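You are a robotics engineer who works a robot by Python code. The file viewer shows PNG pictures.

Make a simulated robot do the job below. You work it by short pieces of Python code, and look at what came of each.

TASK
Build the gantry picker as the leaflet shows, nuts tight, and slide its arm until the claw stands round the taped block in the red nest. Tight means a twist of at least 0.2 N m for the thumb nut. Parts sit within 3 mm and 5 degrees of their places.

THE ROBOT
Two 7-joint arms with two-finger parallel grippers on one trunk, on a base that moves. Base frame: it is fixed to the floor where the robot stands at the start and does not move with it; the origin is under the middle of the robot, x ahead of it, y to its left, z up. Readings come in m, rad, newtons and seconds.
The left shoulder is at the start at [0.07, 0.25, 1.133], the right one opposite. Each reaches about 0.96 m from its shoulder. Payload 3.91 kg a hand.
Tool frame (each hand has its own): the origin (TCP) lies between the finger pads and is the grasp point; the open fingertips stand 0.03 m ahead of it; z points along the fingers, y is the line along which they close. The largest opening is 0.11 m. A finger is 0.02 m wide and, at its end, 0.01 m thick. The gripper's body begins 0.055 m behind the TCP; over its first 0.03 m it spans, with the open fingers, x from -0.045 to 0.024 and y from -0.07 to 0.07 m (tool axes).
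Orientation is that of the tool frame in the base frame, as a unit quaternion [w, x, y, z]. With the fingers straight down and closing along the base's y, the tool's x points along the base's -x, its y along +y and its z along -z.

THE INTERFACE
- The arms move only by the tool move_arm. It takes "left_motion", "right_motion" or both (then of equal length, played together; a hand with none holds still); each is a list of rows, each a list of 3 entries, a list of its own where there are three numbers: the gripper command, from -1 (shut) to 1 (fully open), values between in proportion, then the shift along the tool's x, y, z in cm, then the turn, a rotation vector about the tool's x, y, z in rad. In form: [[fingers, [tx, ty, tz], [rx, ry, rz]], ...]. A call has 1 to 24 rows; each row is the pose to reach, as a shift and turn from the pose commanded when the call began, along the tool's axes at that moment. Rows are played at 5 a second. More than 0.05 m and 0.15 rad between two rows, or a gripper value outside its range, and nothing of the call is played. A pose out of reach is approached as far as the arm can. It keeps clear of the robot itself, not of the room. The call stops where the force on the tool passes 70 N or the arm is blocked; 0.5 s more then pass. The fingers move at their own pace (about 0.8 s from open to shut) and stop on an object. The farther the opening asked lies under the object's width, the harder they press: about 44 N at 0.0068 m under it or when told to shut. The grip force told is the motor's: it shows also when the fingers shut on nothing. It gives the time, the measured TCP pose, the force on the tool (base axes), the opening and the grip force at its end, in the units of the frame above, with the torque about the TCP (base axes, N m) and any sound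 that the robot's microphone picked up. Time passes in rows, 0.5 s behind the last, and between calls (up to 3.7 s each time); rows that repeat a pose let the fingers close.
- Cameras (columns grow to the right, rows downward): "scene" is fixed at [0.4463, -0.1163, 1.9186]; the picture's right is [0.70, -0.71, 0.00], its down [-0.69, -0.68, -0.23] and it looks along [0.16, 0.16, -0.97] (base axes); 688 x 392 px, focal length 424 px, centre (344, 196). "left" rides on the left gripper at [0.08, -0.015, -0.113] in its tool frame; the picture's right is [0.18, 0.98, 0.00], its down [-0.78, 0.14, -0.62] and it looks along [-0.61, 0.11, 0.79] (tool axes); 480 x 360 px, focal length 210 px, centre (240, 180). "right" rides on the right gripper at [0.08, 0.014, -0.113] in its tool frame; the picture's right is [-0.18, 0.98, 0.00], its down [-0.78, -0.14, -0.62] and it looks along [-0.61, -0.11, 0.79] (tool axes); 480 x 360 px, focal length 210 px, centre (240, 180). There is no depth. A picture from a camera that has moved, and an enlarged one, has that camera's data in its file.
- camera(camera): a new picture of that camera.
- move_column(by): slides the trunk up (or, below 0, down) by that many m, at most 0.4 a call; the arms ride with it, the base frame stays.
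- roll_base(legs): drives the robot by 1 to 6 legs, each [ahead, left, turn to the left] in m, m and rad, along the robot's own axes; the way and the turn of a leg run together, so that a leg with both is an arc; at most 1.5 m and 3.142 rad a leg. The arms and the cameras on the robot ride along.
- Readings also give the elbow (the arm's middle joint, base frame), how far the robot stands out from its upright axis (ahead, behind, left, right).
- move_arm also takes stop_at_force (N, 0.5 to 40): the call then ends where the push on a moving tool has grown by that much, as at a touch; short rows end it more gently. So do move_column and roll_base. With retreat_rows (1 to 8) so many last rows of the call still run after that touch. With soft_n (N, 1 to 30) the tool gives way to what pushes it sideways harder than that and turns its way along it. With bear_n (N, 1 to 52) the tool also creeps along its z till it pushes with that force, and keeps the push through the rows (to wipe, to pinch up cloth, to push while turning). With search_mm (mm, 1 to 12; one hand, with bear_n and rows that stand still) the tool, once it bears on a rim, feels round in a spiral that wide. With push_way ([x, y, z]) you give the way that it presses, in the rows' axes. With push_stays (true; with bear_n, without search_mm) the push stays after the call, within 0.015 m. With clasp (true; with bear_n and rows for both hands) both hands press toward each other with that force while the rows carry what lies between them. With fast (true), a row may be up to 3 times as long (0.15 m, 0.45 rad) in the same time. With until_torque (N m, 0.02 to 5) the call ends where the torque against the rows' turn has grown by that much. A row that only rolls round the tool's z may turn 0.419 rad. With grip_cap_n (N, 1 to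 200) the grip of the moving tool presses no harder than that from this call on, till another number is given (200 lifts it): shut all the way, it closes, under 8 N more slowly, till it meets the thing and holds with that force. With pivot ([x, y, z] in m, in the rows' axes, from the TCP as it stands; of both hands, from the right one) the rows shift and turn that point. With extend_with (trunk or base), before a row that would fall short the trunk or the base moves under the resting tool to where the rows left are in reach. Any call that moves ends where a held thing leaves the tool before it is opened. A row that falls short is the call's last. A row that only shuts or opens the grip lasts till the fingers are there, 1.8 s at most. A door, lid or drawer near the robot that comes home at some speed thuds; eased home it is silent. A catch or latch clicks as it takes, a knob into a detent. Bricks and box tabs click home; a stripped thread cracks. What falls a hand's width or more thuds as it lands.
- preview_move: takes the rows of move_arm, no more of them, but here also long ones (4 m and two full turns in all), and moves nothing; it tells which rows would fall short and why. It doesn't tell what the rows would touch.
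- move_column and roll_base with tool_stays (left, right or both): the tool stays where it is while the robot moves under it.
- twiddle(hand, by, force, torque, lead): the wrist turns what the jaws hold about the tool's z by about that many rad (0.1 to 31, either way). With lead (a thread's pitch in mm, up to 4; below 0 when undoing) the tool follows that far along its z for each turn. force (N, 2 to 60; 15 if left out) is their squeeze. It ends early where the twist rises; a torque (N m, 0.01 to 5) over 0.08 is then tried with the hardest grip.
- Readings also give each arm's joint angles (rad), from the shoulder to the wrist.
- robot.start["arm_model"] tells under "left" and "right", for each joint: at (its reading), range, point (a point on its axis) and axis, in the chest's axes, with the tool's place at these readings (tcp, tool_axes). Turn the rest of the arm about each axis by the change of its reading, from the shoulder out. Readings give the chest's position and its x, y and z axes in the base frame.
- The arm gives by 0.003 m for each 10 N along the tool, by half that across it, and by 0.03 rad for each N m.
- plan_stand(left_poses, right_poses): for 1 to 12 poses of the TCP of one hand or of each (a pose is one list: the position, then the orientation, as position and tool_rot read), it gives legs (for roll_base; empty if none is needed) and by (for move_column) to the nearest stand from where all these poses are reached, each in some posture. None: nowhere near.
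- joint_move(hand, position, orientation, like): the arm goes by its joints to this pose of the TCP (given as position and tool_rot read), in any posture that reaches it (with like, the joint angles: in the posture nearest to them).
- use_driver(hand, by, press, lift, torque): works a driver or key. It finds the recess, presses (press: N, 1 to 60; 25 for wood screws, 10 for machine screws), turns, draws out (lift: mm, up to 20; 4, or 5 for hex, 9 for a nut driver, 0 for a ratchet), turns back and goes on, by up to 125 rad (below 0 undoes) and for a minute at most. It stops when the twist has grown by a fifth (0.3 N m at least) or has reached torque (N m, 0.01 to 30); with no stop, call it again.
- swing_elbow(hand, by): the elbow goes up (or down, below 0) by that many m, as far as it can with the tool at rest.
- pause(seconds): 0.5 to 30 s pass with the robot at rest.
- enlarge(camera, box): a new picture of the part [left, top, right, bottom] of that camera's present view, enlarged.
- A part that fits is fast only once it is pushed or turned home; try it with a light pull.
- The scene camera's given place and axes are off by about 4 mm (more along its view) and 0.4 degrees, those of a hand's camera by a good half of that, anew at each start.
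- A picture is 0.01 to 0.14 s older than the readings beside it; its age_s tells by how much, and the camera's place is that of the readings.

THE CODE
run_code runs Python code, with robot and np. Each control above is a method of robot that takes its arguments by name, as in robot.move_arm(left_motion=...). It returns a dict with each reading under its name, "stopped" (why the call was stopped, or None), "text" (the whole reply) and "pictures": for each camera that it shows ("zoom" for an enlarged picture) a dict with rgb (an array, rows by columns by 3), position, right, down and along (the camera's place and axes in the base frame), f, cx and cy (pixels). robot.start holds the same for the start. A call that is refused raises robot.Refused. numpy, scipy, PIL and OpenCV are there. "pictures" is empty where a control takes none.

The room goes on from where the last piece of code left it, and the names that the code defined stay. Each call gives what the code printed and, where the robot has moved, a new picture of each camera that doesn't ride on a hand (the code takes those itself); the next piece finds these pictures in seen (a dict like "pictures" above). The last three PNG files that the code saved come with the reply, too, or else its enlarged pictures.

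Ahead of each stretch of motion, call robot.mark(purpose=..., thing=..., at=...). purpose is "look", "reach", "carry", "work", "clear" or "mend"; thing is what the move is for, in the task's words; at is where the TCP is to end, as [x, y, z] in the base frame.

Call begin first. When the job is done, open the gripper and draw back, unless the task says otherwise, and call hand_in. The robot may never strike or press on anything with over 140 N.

Request:
begin()

```text
The code runs in /workdir/runs/start0.
time_s: 0.0
left_position: [0.5721, 0.2185, 1.1384]
left_tool_rot: [-0.001, 0.0, 1.0, 0.0]
left_force: [0.2, -1.2, -0.6]
left_ft_torque: [0.01, 0.01, -0.03]
left_gripper_width: 0.1099
left_grip_force: 0.1
left_joint angles: [1.665, 0.712, -1.175, 1.71, -1.426, 2.011, -2.096]
left_elbow: [0.3808, 0.4986, 1.1708]
right_position: [0.4418, -0.2352, 1.1735]
right_tool_rot: [-0.001, 0.0, 1.0, -0.001]
right_force: [-1.3, 0.0, 0.1]
right_ft_torque: [0.01, 0.03, 0.01]
right_gripper_width: 0.1098
right_grip_force: 0.1
right_joint angles: [1.796, 0.887, -1.154, 2.049, -1.141, 2.011, -1.852]
right_elbow: [0.3285, -0.5458, 1.2006]
trunk travel left (down, up): [-0.568, 0.372]
robot x, y, heading: [-0.0009, -0.0004, 0.001]
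stands out: [0.627, 0.29, 0.581, 0.628]
chest position: [0.005, -0.0005, 1.1317]
chest axes: [[1.0, 0.0, -0.0038], [0.0, 1.0, 0.0002], [0.0038, -0.0002, 1.0]]
at 0 s; pictures: scene
```

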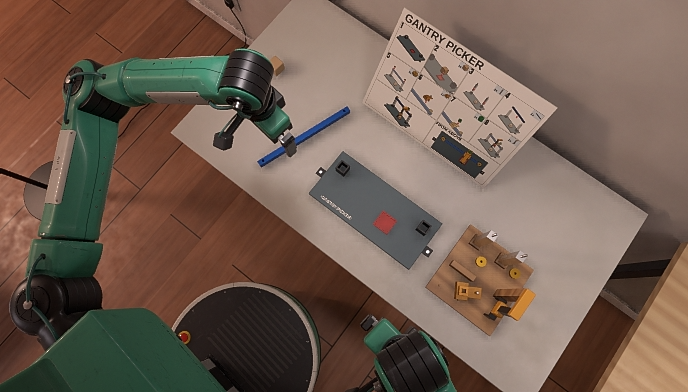

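```python
from PIL import Image
import cv2
def save(p,name,scale=1):
    im=Image.fromarray(p['rgb'])
    if scale!=1: im=im.resize((int(im.width*scale),int(im.height*scale)),Image.LANCZOS)
    im.save(name)
print(robot.start.keys())
r=robot.enlarge(camera='scene',box=[355,0,565,190]); Z=r['pictures']['zoom']; print(Z['rgb'].shape, {k:v for k,v in Z.items() if k!='rgb'}); save(Z,'leaf.png')
r=robot.enlarge(camera='scene',box=[415,215,555,345]); save(r['pictures']['zoom'],'tray.png')
r=robot.enlarge(camera='scene',box=[240,90,450,280]); save(r['pictures']['zoom'],'base.png')
print(robot.start['arm_model'])
```

```text
dict_keys(['stopped', 'text', 'time_s', 'left_position', 'left_tool_rot', 'left_force', 'left_ft_torque', 'left_gripper_width', 'left_grip_force', 'left_joint angles', 'left_elbow', 'right_position', 'right_tool_rot', 'right_force', 'right_ft_torque', 'right_gripper_width', 'right_grip_force', 'right_joint angles', 'right_elbow', 'trunk travel left (down, up)', 'robot x, y, heading', 'stands out', 'chest position', 'chest axes', 'pictures', 'arm_model'])
(392, 688, 3) {'position': array([ 0.4463, -0.1163,  1.9186]), 'right': array([ 0.7018, -0.7124,  0.    ]), 'down': array([-0.694 , -0.6836, -0.226 ]), 'along': array([ 0.161 ,  0.1586, -0.9741]), 'f': 875.9, 'cx': 104.7, 'cy': 404.4, 'age_s': 0.033}
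{'left': {'at': [1.66574, 0.71227, -1.17391, 1.71095, -1.42593, 2.01114, -2.09544], 'range': [[-1.15192, 2.96706], [-0.40143, 2.56563], [-2.56563, 2.56563], [0.03491, 2.51327], [-2.86234, 2.86234], [-2.00713, 2.00713], [-3.00197, 3.00197]], 'point': [[0.0657, 0.1746, 0.0006], [0.0657, 0.2502, 0.0005], [0.1561, 0.3286, 0.0095], [0.3782, 0.4976, 0.0392], [0.4481, 0.416, 0.0928], [0.5615, 0.2191, 0.2008], [0.5619, 0.2191, 0.1458]], 'axis': [[0.0, -1.0, 0.0002], [-0.0986, 0.0002, 0.9951], [-0.7532, -0.6535, -0.0745], [0.3423, -0.2927, -0.8929], [-0.4509, 0.7825, -0.4294], [0.8651, 0.5015, 0.0055], [-0.0065, 0.0002, 1.0]], 'slides': [False, False, False, False, False, False, False], 'tcp': [0.5628, 0.2191, 0.0108], 'tool_axes': [[-1.0, -0.0007, -0.0065], [-0.0007, 1.0, -0.0002], [0.0065, -0.0002, -1.0]]}, 'right': {'at': [1.79525, 0.88593, -1.15366, 2.04884, -1.14145, 2.00992, -1.85092], 'range': [[-1.15192, 2.96706], [-0.40143, 2.56563], [-2.56563, 2.56563], [0.03491, 2.51327], [-2.86234, 2.86234], [-2.00713, 2.00713], [-3.00197, 3.00197]], 'point': [[0.0657, -0.1742, 0.0006], [0.0657, -0.2498, 0.0006], [0.1396, -0.3428, 0.0178], [0.3241, -0.548, 0.069], [0.3699, -0.4535, 0.1272], [0.4321, -0.2346, 0.2345], [0.4325, -0.2346, 0.1795]], 'axis': [[0.0, -1.0, 0.0002], [0.2263, -0.0002, -0.9741], [0.6162, -0.7745, 0.1433], [-0.5125, -0.2561, 0.8196], [0.2475, 0.8699, 0.4266], [-0.961, 0.2766, -0.0065], [0.0066, -0.0003, -1.0]], 'slides': [False, False, False, False, False, False, False], 'tcp': [0.4334, -0.2346, 0.0445], 'tool_axes': [[-1.0, 0.0001, -0.0066], [0.0001, 1.0, -0.0003], [0.0066, -0.0003, -1.0]]}}
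at 0 s; pictures: leaf.png, tray.png, base.png
```

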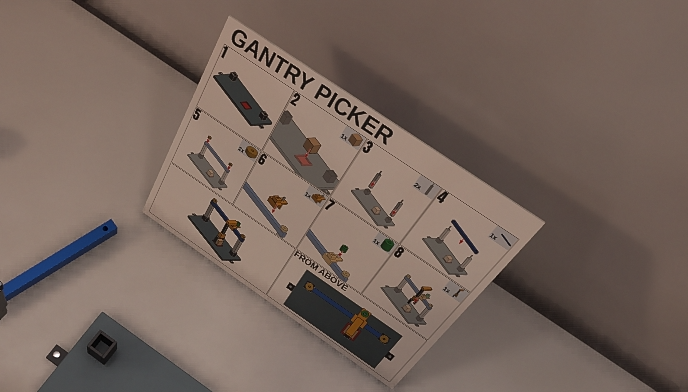

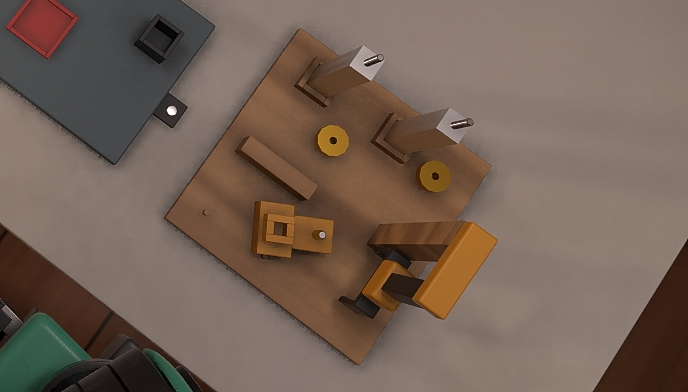

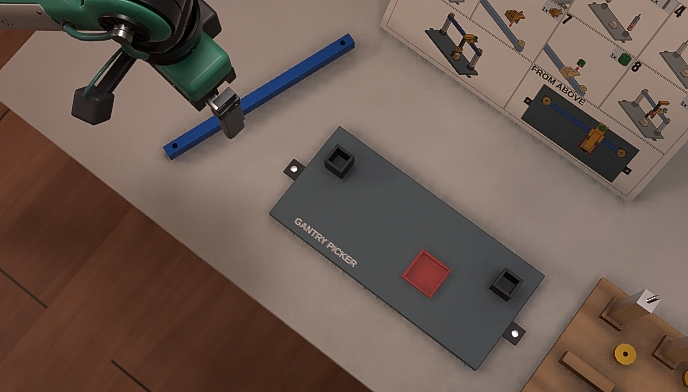

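```python
def mosaic(cam,box,s=6):
    # build a mosaic of box at s x via enlarge
    l,t,r_,b=box
    W,H=(688,392) if cam=='scene' else (480,360)
    f0=424 if cam=='scene' else 210
    cx0,cy0=W/2,H/2
    out=np.zeros((int((b-t)*s),int((r_-l)*s),3),np.uint8)
    w,h=W/s,H/s
    ys=np.arange(t,b,h-2); xs=np.arange(l,r_,w-2)
    for y in ys:
        for x in xs:
            x=min(x,W-w); y2=min(y,H-h)
            Z=robot.enlarge(camera=cam,box=[x,y2,x+w,y2+h])['pictures']['zoom']
            k=Z['f']/f0
            # out px -> orig px -> zoom px
            M=np.array([[k/s,0,(l-cx0)*k+Z['cx']+0.5*k/s-0.5],[0,k/s,(t-cy0)*k+Z['cy']+0.5*k/s-0.5]])
            im=cv2.warpAffine(Z['rgb'],M,(out.shape[1],out.shape[0]),flags=cv2.INTER_CUBIC|cv2.WARP_INVERSE_MAP)
            m=cv2.warpAffine(np.ones(Z['rgb'].shape[:2],np.uint8),M,(out.shape[1],out.shape[0]),flags=cv2.INTER_NEAREST|cv2.WARP_INVERSE_MAP)
            m=cv2.erode(m,np.ones((5,5),np.uint8))>0
            out[m]=im[m]
    return out
L=mosaic('scene',[355,0,565,190])
src=(np.array([[404.5,8],[557,107.5],[483,187],[362,102]])-[355,0])*6
Hm=cv2.getPerspectiveTransform(src.astype(np.float32),np.array([[0,0],[1600,0],[1600,1200],[0,1200]],np.float32))
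LR=cv2.warpPerspective(L,Hm,(1600,1200),flags=cv2.INTER_CUBIC)
LR=np.clip(LR*1.5,0,255).astype(np.uint8)
Image.fromarray(LR).save('leaf.png')
for c in ['left','right']:
    save(robot.camera(camera=c)['pictures'][c],c+'.png',2)
```

```text
at 0 s; pictures: leaf.png, left.png, right.png
```

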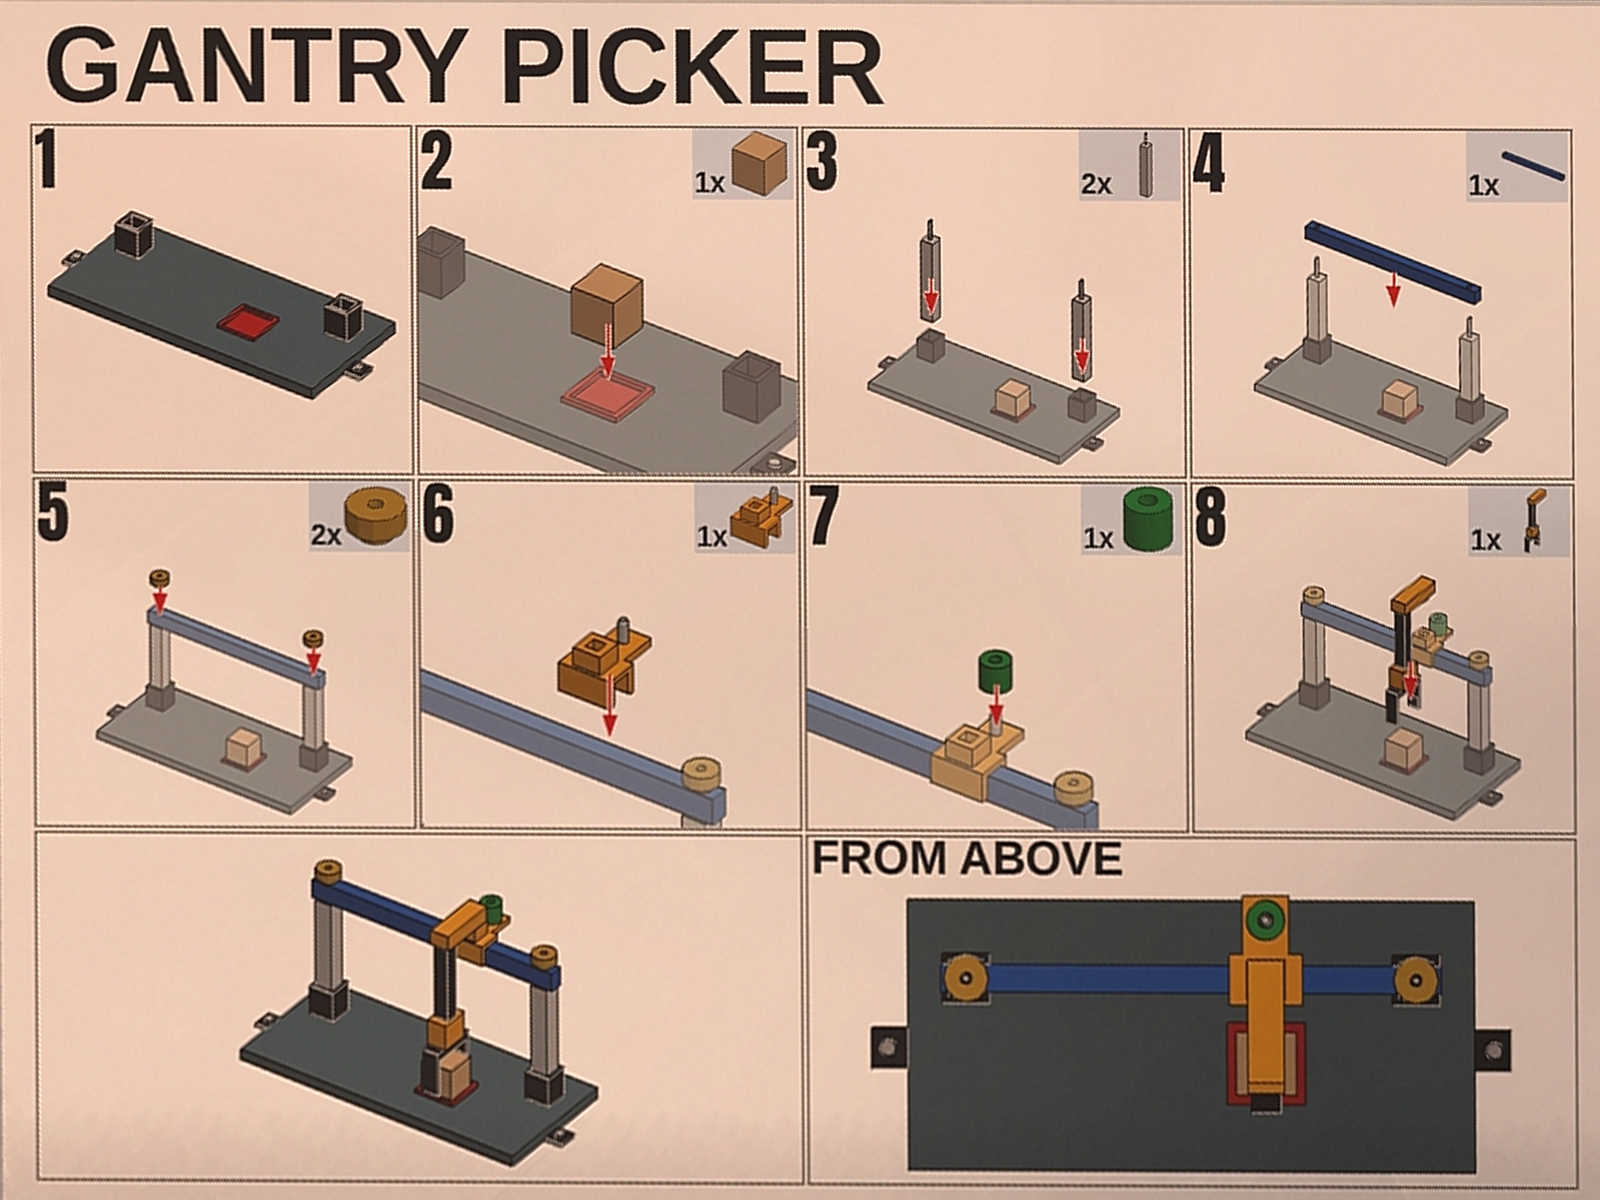

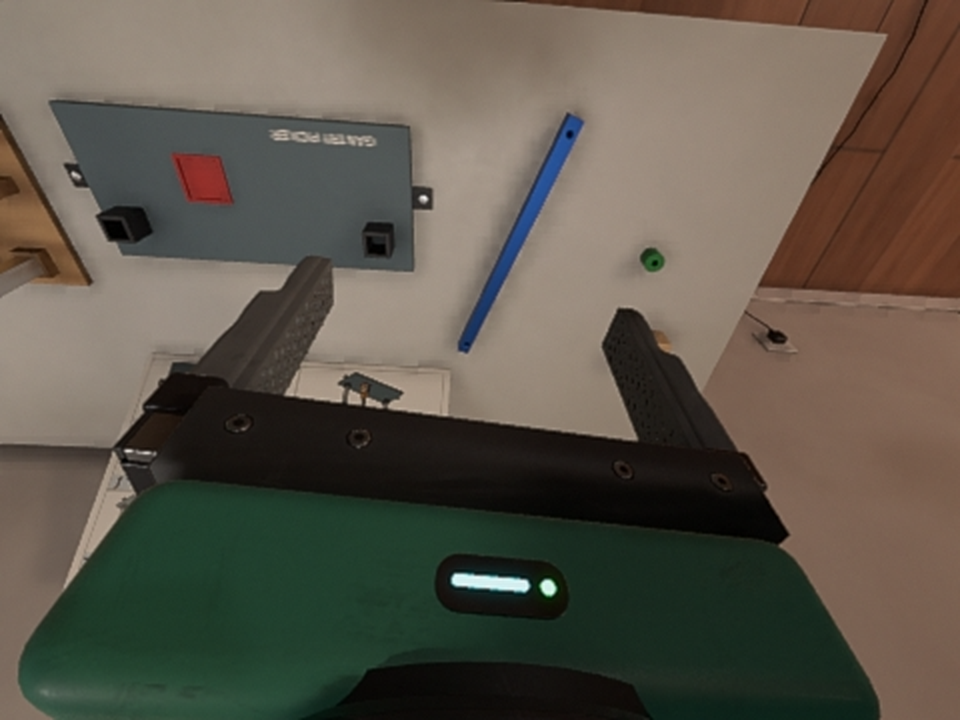

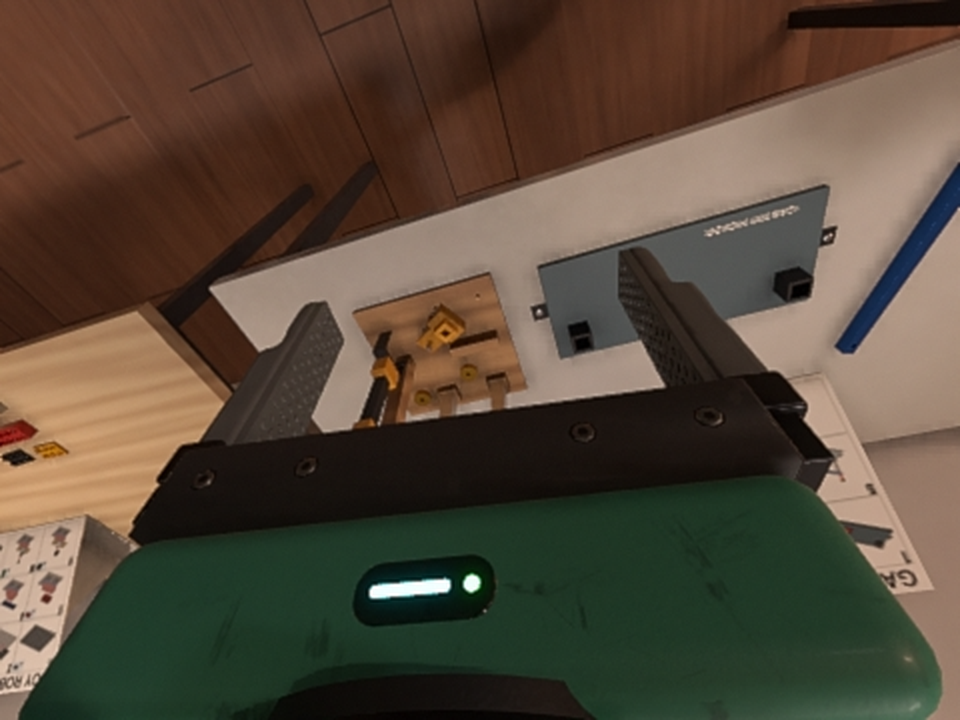

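```python
def br(a,k=1.5): return np.clip(a.astype(float)*k,0,255).astype(np.uint8)
T0=mosaic('scene',[415,215,555,345]); Image.fromarray(br(T0)).resize((1400,1300),Image.LANCZOS).save('tray.png')
A=mosaic('scene',[160,0,380,190]); Image.fromarray(br(A)).save('a.png')
B=mosaic('scene',[295,135,455,280]); Image.fromarray(br(B)).resize((1600,1450),Image.LANCZOS).save('b.png')
```

```text
at 0 s; pictures: tray.png, a.png, b.png
```

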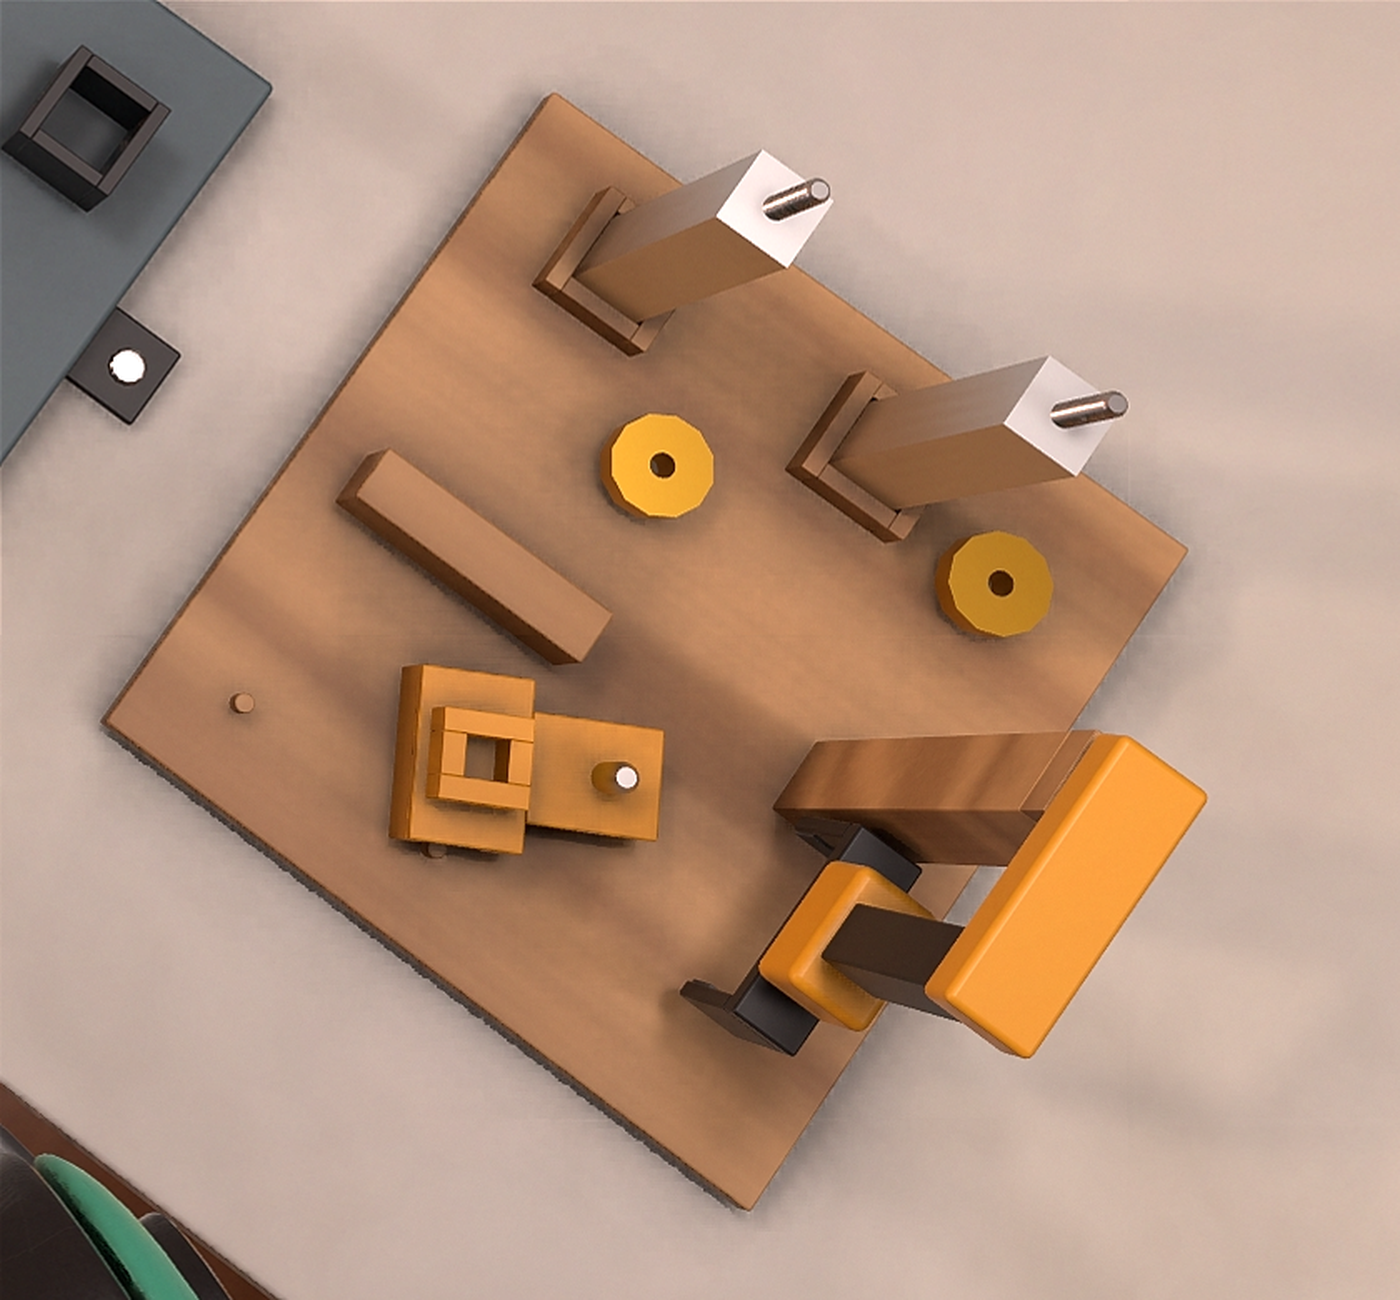

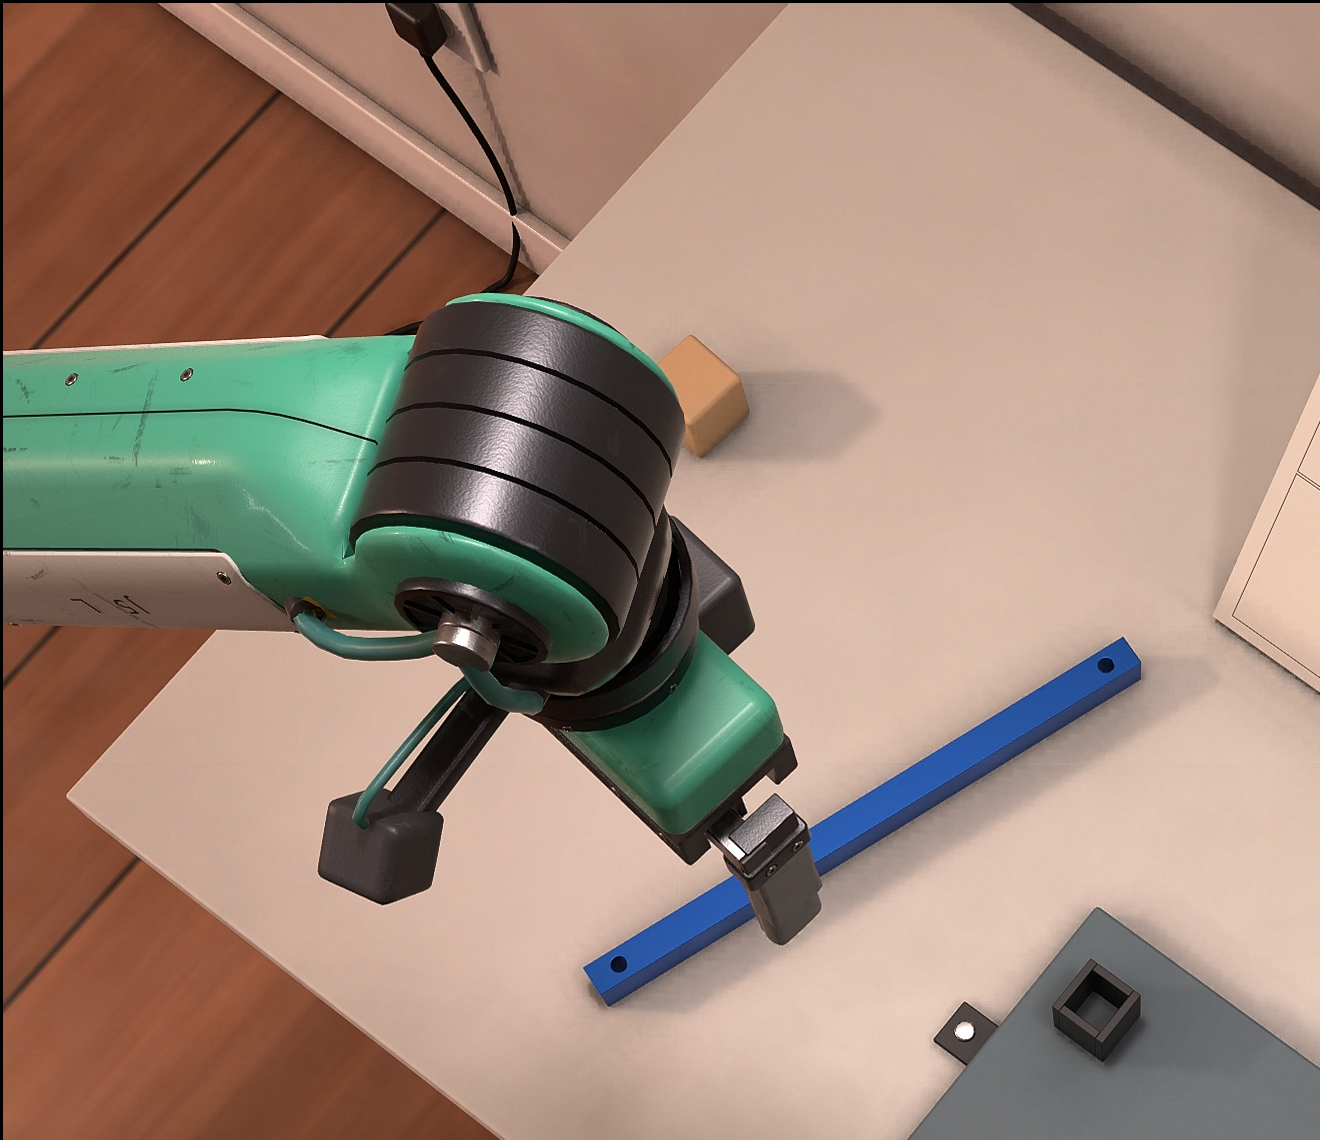

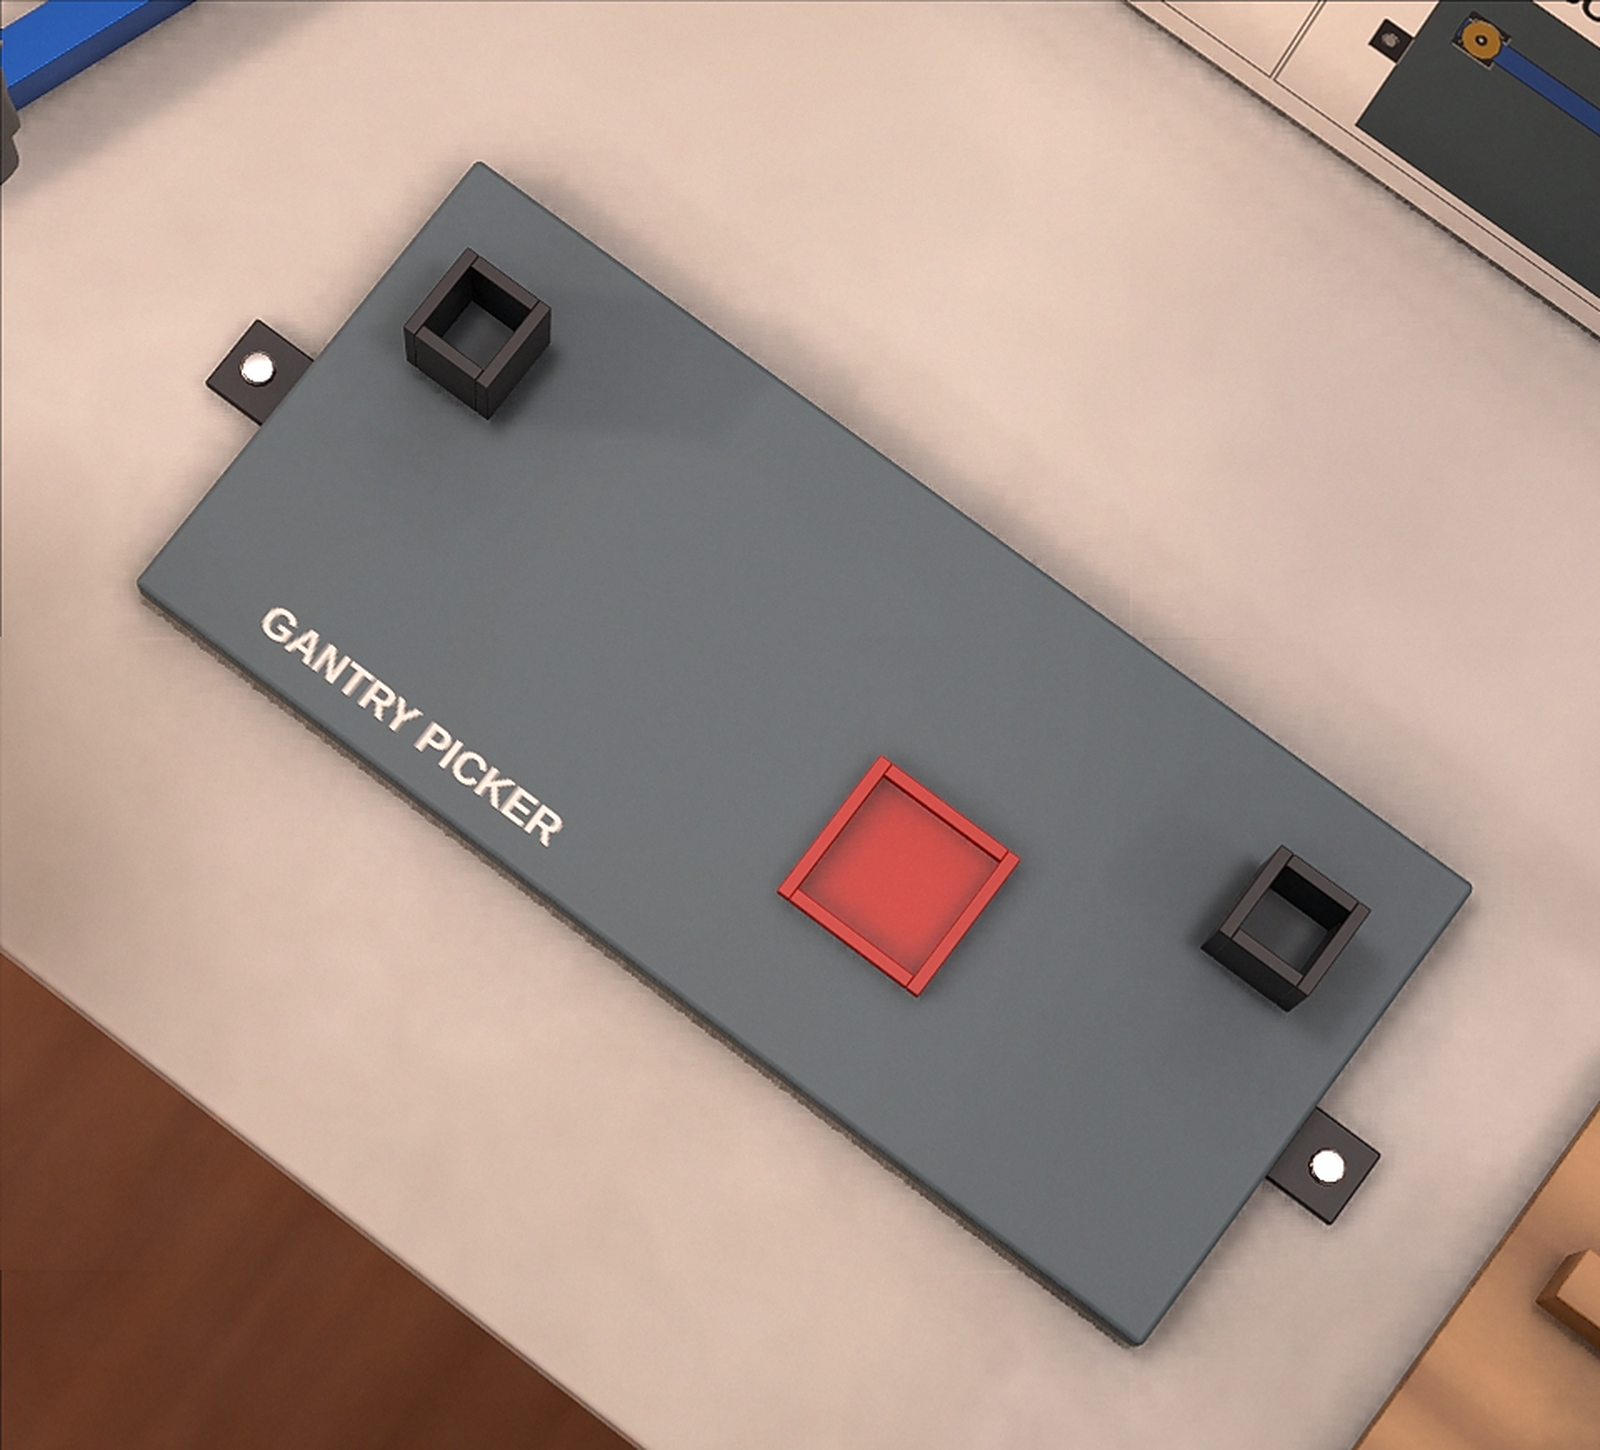

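```python
from scipy.spatial.transform import Rotation as Rot
from scipy.optimize import least_squares
from PIL import ImageDraw
np.set_printoptions(precision=4,suppress=True,linewidth=150)
ST={'last':robot.start}
def q2R(q): return Rot.from_quat([q[1],q[2],q[3],q[0]]).as_matrix()
def R2q(R):
    q=Rot.from_matrix(R).as_quat(); return [q[3],q[0],q[1],q[2]]
V={}
def shot(name,cam,box,S=6,gain=1.4,show=True):
    l,t,r_,b=box
    W,H=(688,392) if cam=='scene' else (480,360)
    P=robot.camera(camera=cam)['pictures'][cam]
    f0,cx0,cy0=P['f'],P['cx'],P['cy']
    s=min(S,6)
    out=np.zeros((int(round((b-t)*S)),int(round((r_-l)*S)),3),np.uint8)
    w,h=W/s,H/s
    for y in np.arange(t-1,b,h-3):
        for x in np.arange(l-1,r_,w-3):
            x=max(0,min(x,W-w)); y2=max(0,min(y,H-h))
            Z=robot.enlarge(camera=cam,box=[x,y2,x+w,y2+h])['pictures']['zoom']
            k=Z['f']/f0
            M=np.array([[k/S,0,(l-cx0)*k+Z['cx']+0.5*k/S-0.5],[0,k/S,(t-cy0)*k+Z['cy']+0.5*k/S-0.5]])
            im=cv2.warpAffine(Z['rgb'],M,(out.shape[1],out.shape[0]),flags=cv2.INTER_CUBIC|cv2.WARP_INVERSE_MAP)
            m=cv2.warpAffine(np.ones(Z['rgb'].shape[:2],np.uint8),M,(out.shape[1],out.shape[0]),flags=cv2.INTER_NEAREST|cv2.WARP_INVERSE_MAP)
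            m=cv2.erode(m,np.ones((5,5),np.uint8))>0
            out[m]=im[m]
    v=dict(cam=cam,rgb=out,f=f0*S,cx=(cx0-l)*S,cy=(cy0-t)*S,pos=np.array(P['position']),R=np.array([P['right'],P['down'],P['along']]).T,box=box,S=S)
    if cam!='scene':
        v['tp']=np.array(ST['last'][cam+'_position']); v['tR']=q2R(ST['last'][cam+'_tool_rot'])
    V[name]=v
    if show: Image.fromarray(br(out,gain)).save(name+'.png')
    return v
shot('s_tray','scene',[415,215,555,345],10,show=False)
shot('s_a','scene',[160,0,380,190],6,show=False)
shot('s_b','scene',[295,135,455,280],10,show=False)
v=shot('l0a','left',[0,30,230,160],6); print({k:x for k,x in v.items() if k!='rgb'})
shot('l0b','left',[200,0,450,190],6)
v=shot('r0','right',[165,80,440,225],6); print({k:x for k,x in v.items() if k!='rgb'})
print({k:x for k,x in V['s_b'].items() if k!='rgb'})
```

```text
{'cam': 'left', 'f': 1257.0, 'cx': 1440.0, 'cy': 900.0, 'pos': array([0.4907, 0.2057, 1.2512]), 'R': array([[-0.1781,  0.776 ,  0.6051],
       [ 0.984 ,  0.1402,  0.1098],
       [ 0.0004,  0.615 , -0.7885]]), 'box': [0, 30, 230, 160], 'S': 6, 'tp': array([0.5721, 0.2185, 1.1384]), 'tR': array([[-1.   ,  0.   , -0.002],
       [ 0.   ,  1.   ,  0.   ],
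       [ 0.002,  0.   , -1.   ]])}
{'cam': 'right', 'f': 1257.0, 'cx': 450.0, 'cy': 600.0, 'pos': array([ 0.3633, -0.2193,  1.2867]), 'R': array([[ 0.1778,  0.7755,  0.6057],
       [ 0.9841, -0.1394, -0.1101],
       [-0.0009,  0.6157, -0.788 ]]), 'box': [165, 80, 440, 225], 'S': 6, 'tp': array([ 0.4418, -0.2352,  1.1735]), 'tR': array([[-1.   , -0.   , -0.002],
       [ 0.   ,  1.   , -0.002],
       [ 0.002, -0.002, -1.   ]])}
{'cam': 'scene', 'f': 4245.0, 'cx': 490.0, 'cy': 610.0, 'pos': array([ 0.4463, -0.1163,  1.9186]), 'R': array([[ 0.7018, -0.694 ,  0.161 ],
       [-0.7124, -0.6836,  0.1586],
       [ 0.    , -0.226 , -0.9741]]), 'box': [295, 135, 455, 280], 'S': 10}
at 0 s; pictures: l0a.png, l0b.png, r0.png
```

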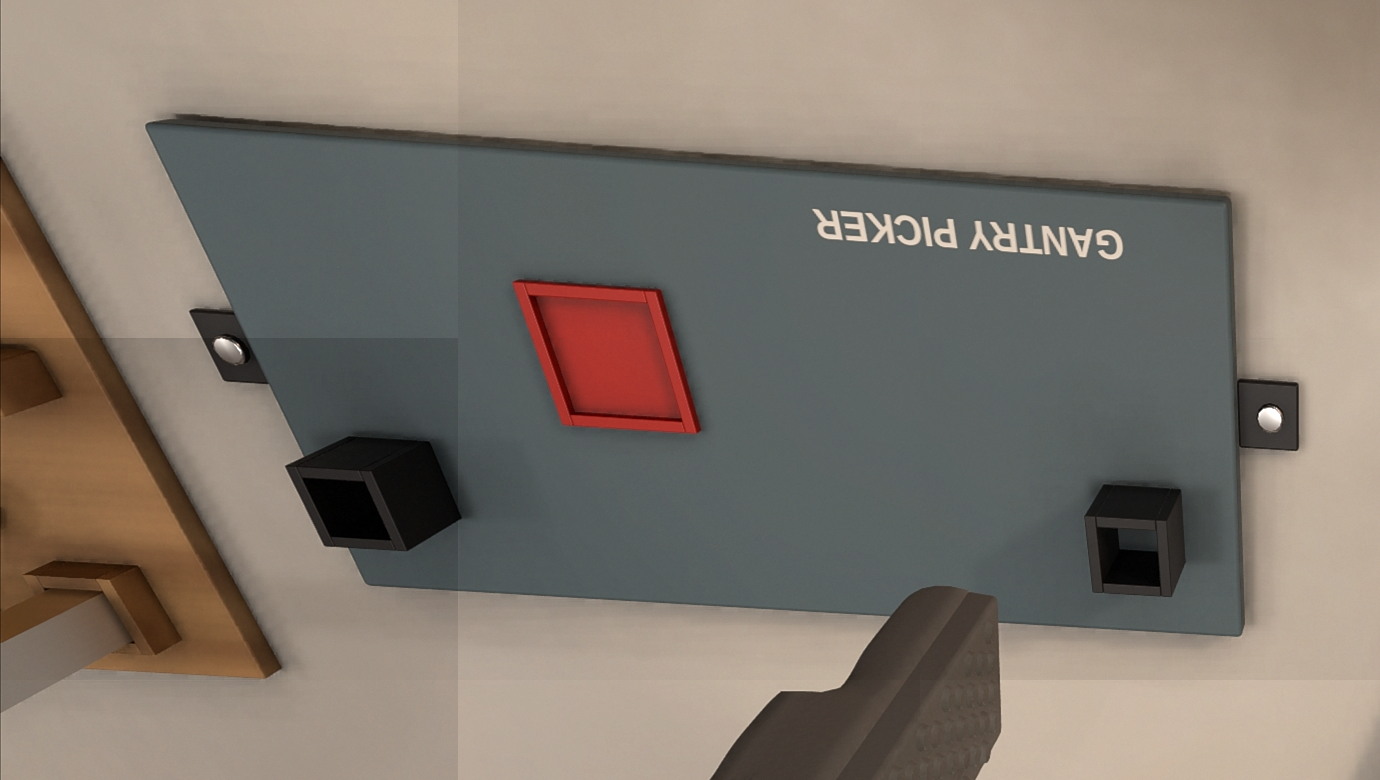

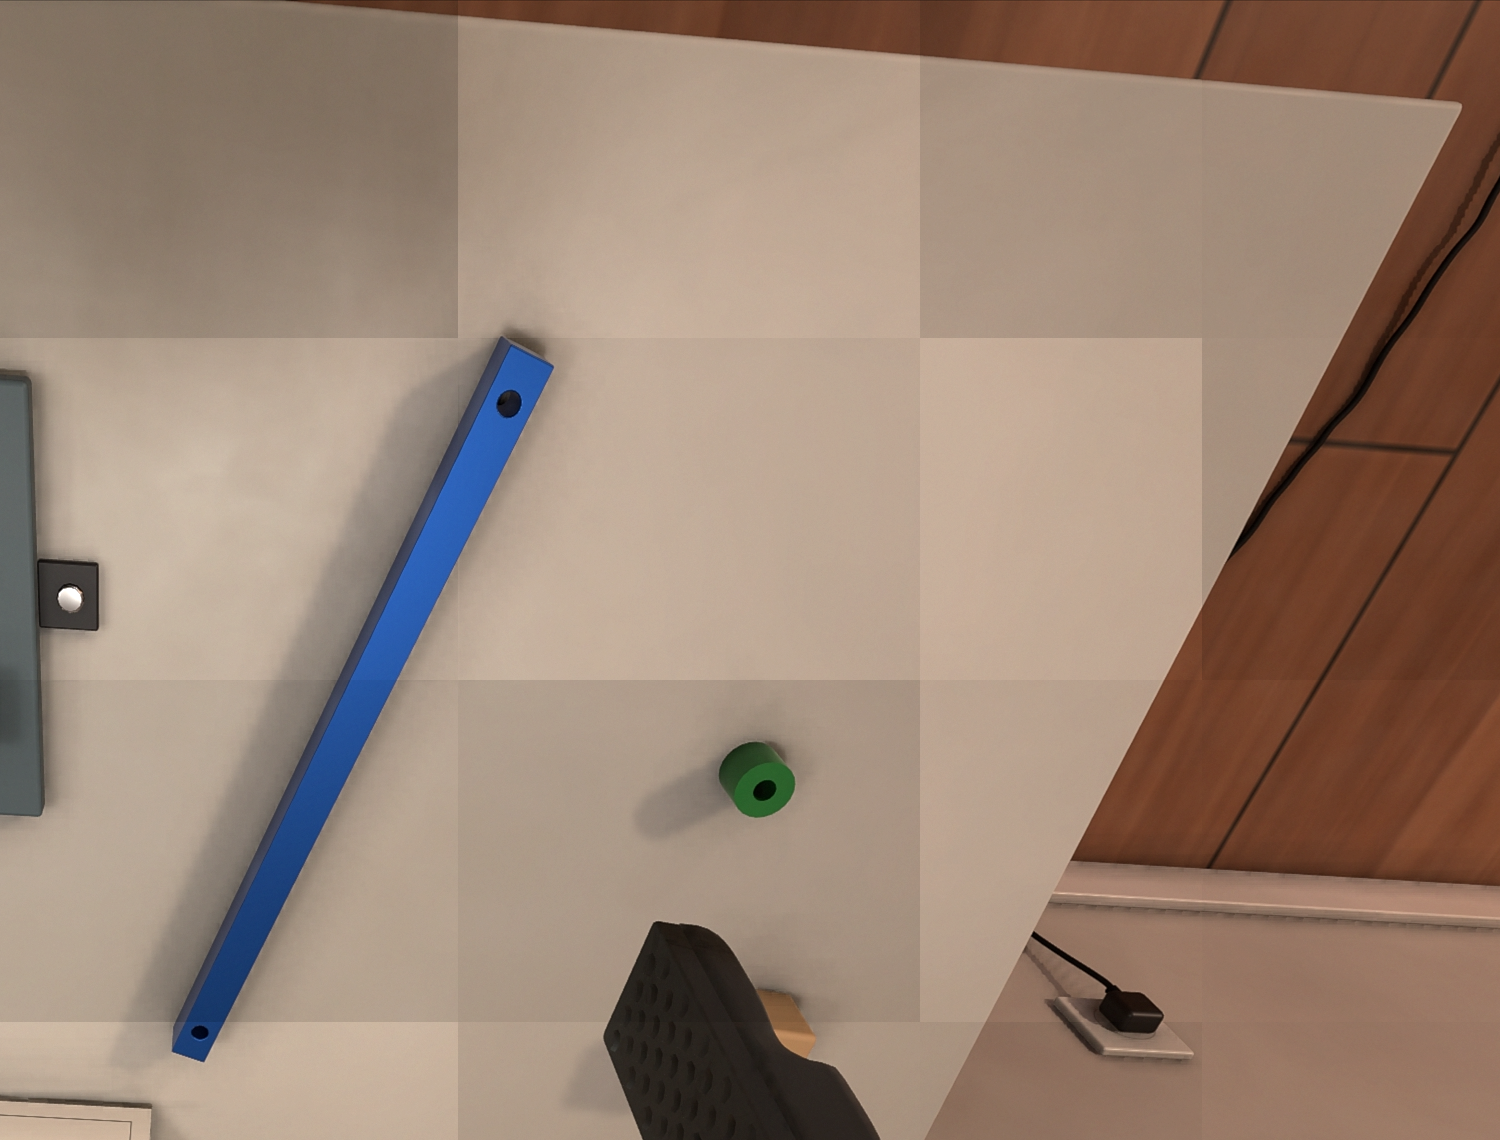

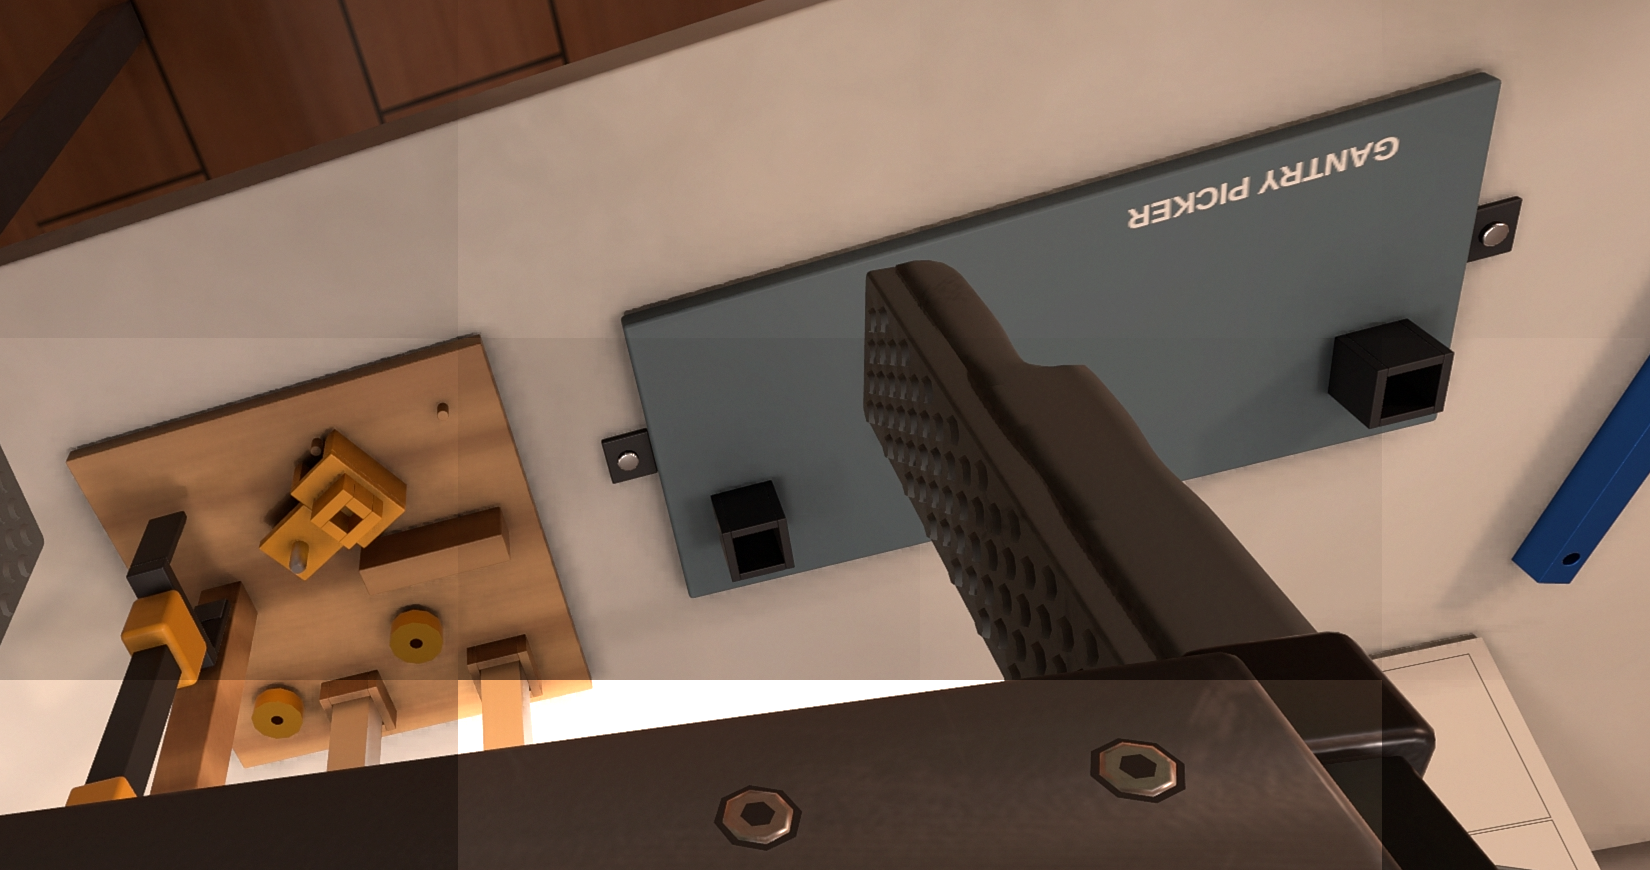

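```python
OBS={}
def ob(view,**k):
    for n,p in k.items(): OBS[(view,n)]=np.array(p,float)
ob('s_b',pFL=(479,161),pNL=(136,581),pNR=(1141,1344),pFR=(1473,887),scL=(257,367),scR=(1328,1166),
   LFL=(469,247),LFR=(551,307),LNR=(486,380),LNL=(404,320),RFL=(1283,845),RFR=(1371,910),RNR=(1309,995),RNL=(1220,930),
   nFL=(882,756),nFR=(1020,858),nNR=(918,994),nNL=(779,889))
ob('l0a',pNR=(145,124),pNL=(1230,198),pFL=(1242,636),pFR=(367,585),scR=(228,350),scL=(1269,418),
   LNR=(1085,516),LNL=(1168,520),LFL=(1172,597),LFR=(1092,593),RNR=(286,466),RNL=(373,471),RFL=(406,551),RFR=(324,546),
   nNR=(513,282),nNL=(659,290),nFL=(697,433),nFR=(562,425),tFL=(264,678))
ob('r0',pNR=(623,324),pNL=(1501,81),pFL=(1435,420),pFR=(691,598),scR=(628,461),scL=(1495,234),
   RNR=(722,531),RNL=(786,517),RFL=(794,568),RFR=(733,582),LNR=(1378,370),LNL=(1454,352),LFL=(1443,412),LFR=(1371,429),
   bF=(1571,559),tNL=(482,343),tNR=(67,461),tFL=(592,688),nut1=(416,643),nut2=(277,720),peg1=(443,411),pin=(297,567))
ob('s_tray',nut1=(662,465),nut2=(1001,583),tFL=(555,93),tNL=(106,720),tNR=(752,1210),peg1=(243,702),pin=(626,777))
ob('s_a',bN=(618,964),bF=(1105,665),tab=(66,796))
ob('l0b',bN=(509,403),bF=(199,1032),tab=(1463,104))
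CAL={c:np.zeros(6) for c in ['scene','left','right']}
PN={}
def pkey(v): return (v['cam'],)+tuple(v['pos'])
def campose(v,cal=None,pn=None):
    if isinstance(v,str): v=V[v]
    c=(cal or CAL)[v['cam']]
    if v['cam']!='scene': c=c+(pn if pn is not None else PN).get(pkey(v),0)
    return v['pos']+v['R']@c[:3], v['R']@Rot.from_rotvec(c[3:]).as_matrix()
def proj(v,X,cal=None,pn=None):
    if isinstance(v,str): v=V[v]
    p,R=campose(v,cal,pn); d=(np.asarray(X)-p)@R
    return np.stack([v['cx']+v['f']*d[...,0]/d[...,2],v['cy']+v['f']*d[...,1]/d[...,2]],-1)
def ray(v,uv):
    if isinstance(v,str): v=V[v]
    p,R=campose(v); d=R@np.array([(uv[0]-v['cx'])/v['f'],(uv[1]-v['cy'])/v['f'],1]); return p,d/np.linalg.norm(d)
def onz(v,uv,z):
    p,d=ray(v,uv); return p+d*(z-p[2])/d[2]
def tri(*obs,verbose=False):
    A=np.zeros((3,3));b=np.zeros(3)
    rs=[ray(v,uv) for v,uv in obs]
    for p,d in rs:
        M=np.eye(3)-np.outer(d,d);A+=M;b+=M@p
    X=np.linalg.solve(A,b)
    if verbose: print('miss mm',[round(1e3*np.linalg.norm(np.cross(X-p,d)),2) for p,d in rs])
    return X
PT={}
LEVEL=[['pFL','pNL','pNR','pFR'],['LFL','LFR','LNR','LNL','RFL','RFR','RNR','RNL'],['nFL','nFR','nNR','nNL'],['scL','scR'],['bN','bF'],['nut1','nut2'],['tFL','tNL','tNR']]
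EXTRA=[]  # functions(P,cal,pn)->residual array
TOOLPT={} # name -> hand : points fixed in the tool frame
def bundle(verbose=True,sig=1.5):
    names=sorted({n for (_,n) in OBS if sum(1 for (_,m) in OBS if m==n)>1})
    for n in names:
        if n not in PT: PT[n]=tri(*[(v,uv) for (v,m),uv in OBS.items() if m==n])
    cams=['scene','left','right']
    views=sorted({v for v,_ in OBS})
    keys=sorted({pkey(V[v]) for v in views if V[v]['cam']!='scene'})
    idx={n:i for i,n in enumerate(names)}
    byv={v:([idx[n] for (w,n) in OBS if w==v and n in idx],np.array([uv for (w,n),uv in OBS.items() if w==v and n in idx])) for v in views}
    x0=np.concatenate([CAL[c] for c in cams]+[PN.get(k,np.zeros(6)) for k in keys]+[PT[n] for n in names])
    def un(x):
        cal={c:x[6*i:6*i+6] for i,c in enumerate(cams)}
        pn={k:x[18+6*i:24+6*i] for i,k in enumerate(keys)}
        return cal,pn,x[18+6*len(keys):].reshape(-1,3)
    def res(x):
        cal,pn,X=un(x); r=[]
        for v,(ii,uv) in byv.items():
            if len(ii): r.append(((proj(v,X[ii],cal,pn)-uv)/sig).ravel())
        r.append(cal['scene']/[.003,.003,.006,.005,.005,.005])
        for c in cams[1:]: r.append(cal[c]/[.0017,.0017,.002,.003,.003,.003])
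        for k in keys: r.append(pn[k]/[.0002,.0002,.0002,.0008,.0008,.0008])
        for g in LEVEL:
            z=X[[idx[n] for n in g if n in idx],2]
            if len(z)>1: r.append((z-z.mean())/.0002)
        P={n:X[i] for n,i in idx.items()}
        for e in EXTRA: r.append(np.ravel(e(P,cal,pn)))
        return np.concatenate(r)
    s=least_squares(res,x0,loss='soft_l1',f_scale=2.0,x_scale=1e-3)
    cal,pn,X=un(s.x); CAL.update(cal); PN.update(pn)
    for n,i in idx.items(): PT[n]=X[i]
    if verbose:
        for c in cams: print(c,CAL[c]*1e3)
        for v,(ii,uv) in byv.items():
            if not len(ii): continue
            e=np.linalg.norm(proj(v,X[ii])-uv,axis=1); print(v,'rms %.2f'%np.sqrt((e**2).mean()),[(names[i],round(x,1)) for i,x in zip(ii,e) if x>3.5])
    return s
s=bundle()
for n in sorted(PT): print(n,PT[n])
```

```text
scene [-0.7371 -0.7749 -5.3089  3.6183 -1.9142  2.7248]
left [-0.3563 -0.7859 -0.554   3.1821  1.0734 -3.9831]
right [ 0.3713  0.4433  0.9905  1.5827 -1.3125  3.9922]
l0a rms 1.50 [('pNL', np.float64(4.0))]
l0b rms 0.82 []
r0 rms 1.21 []
s_a rms 1.36 []
s_b rms 1.45 [('LNR', np.float64(4.2))]
s_tray rms 0.28 []
LFL [0.6979 0.1435 0.8209]
LFR [0.7013 0.1154 0.8209]
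LNL [0.67   0.1408 0.8208]
LNR [0.6734 0.1126 0.8208]
RFL [ 0.7302 -0.1258  0.8209]
RFR [ 0.7334 -0.1539  0.8209]
RNL [ 0.7018 -0.1288  0.8208]
RNR [ 0.7052 -0.1571  0.8208]
bF [0.8119 0.2461 0.798 ]
bN [0.5481 0.3034 0.798 ]
nFL [ 0.6797 -0.0317  0.792 ]
nFR [ 0.6852 -0.0779  0.792 ]
nNL [ 0.6332 -0.0366  0.7919]
nNR [ 0.6389 -0.0833  0.792 ]
nut1 [ 0.7575 -0.3086  0.8037]
nut2 [ 0.7958 -0.391   0.8037]
pFL [0.7256 0.1672 0.7876]
pFR [ 0.7662 -0.1705  0.7876]
pNL [0.5722 0.1493 0.7875]
pNR [ 0.6128 -0.1888  0.7875]
peg1 [ 0.6375 -0.2723  0.7914]
pin [ 0.6852 -0.3487  0.8263]
scL [0.6396 0.1695 0.7838]
scR [ 0.6833 -0.1931  0.7838]
tFL [ 0.8181 -0.226   0.7877]
tNL [ 0.6096 -0.2502  0.7877]
tNR [ 0.6338 -0.4494  0.7877]
tab [0.4222 0.5664 0.7713]
at 0 s; pictures: none, as the robot has not moved
```

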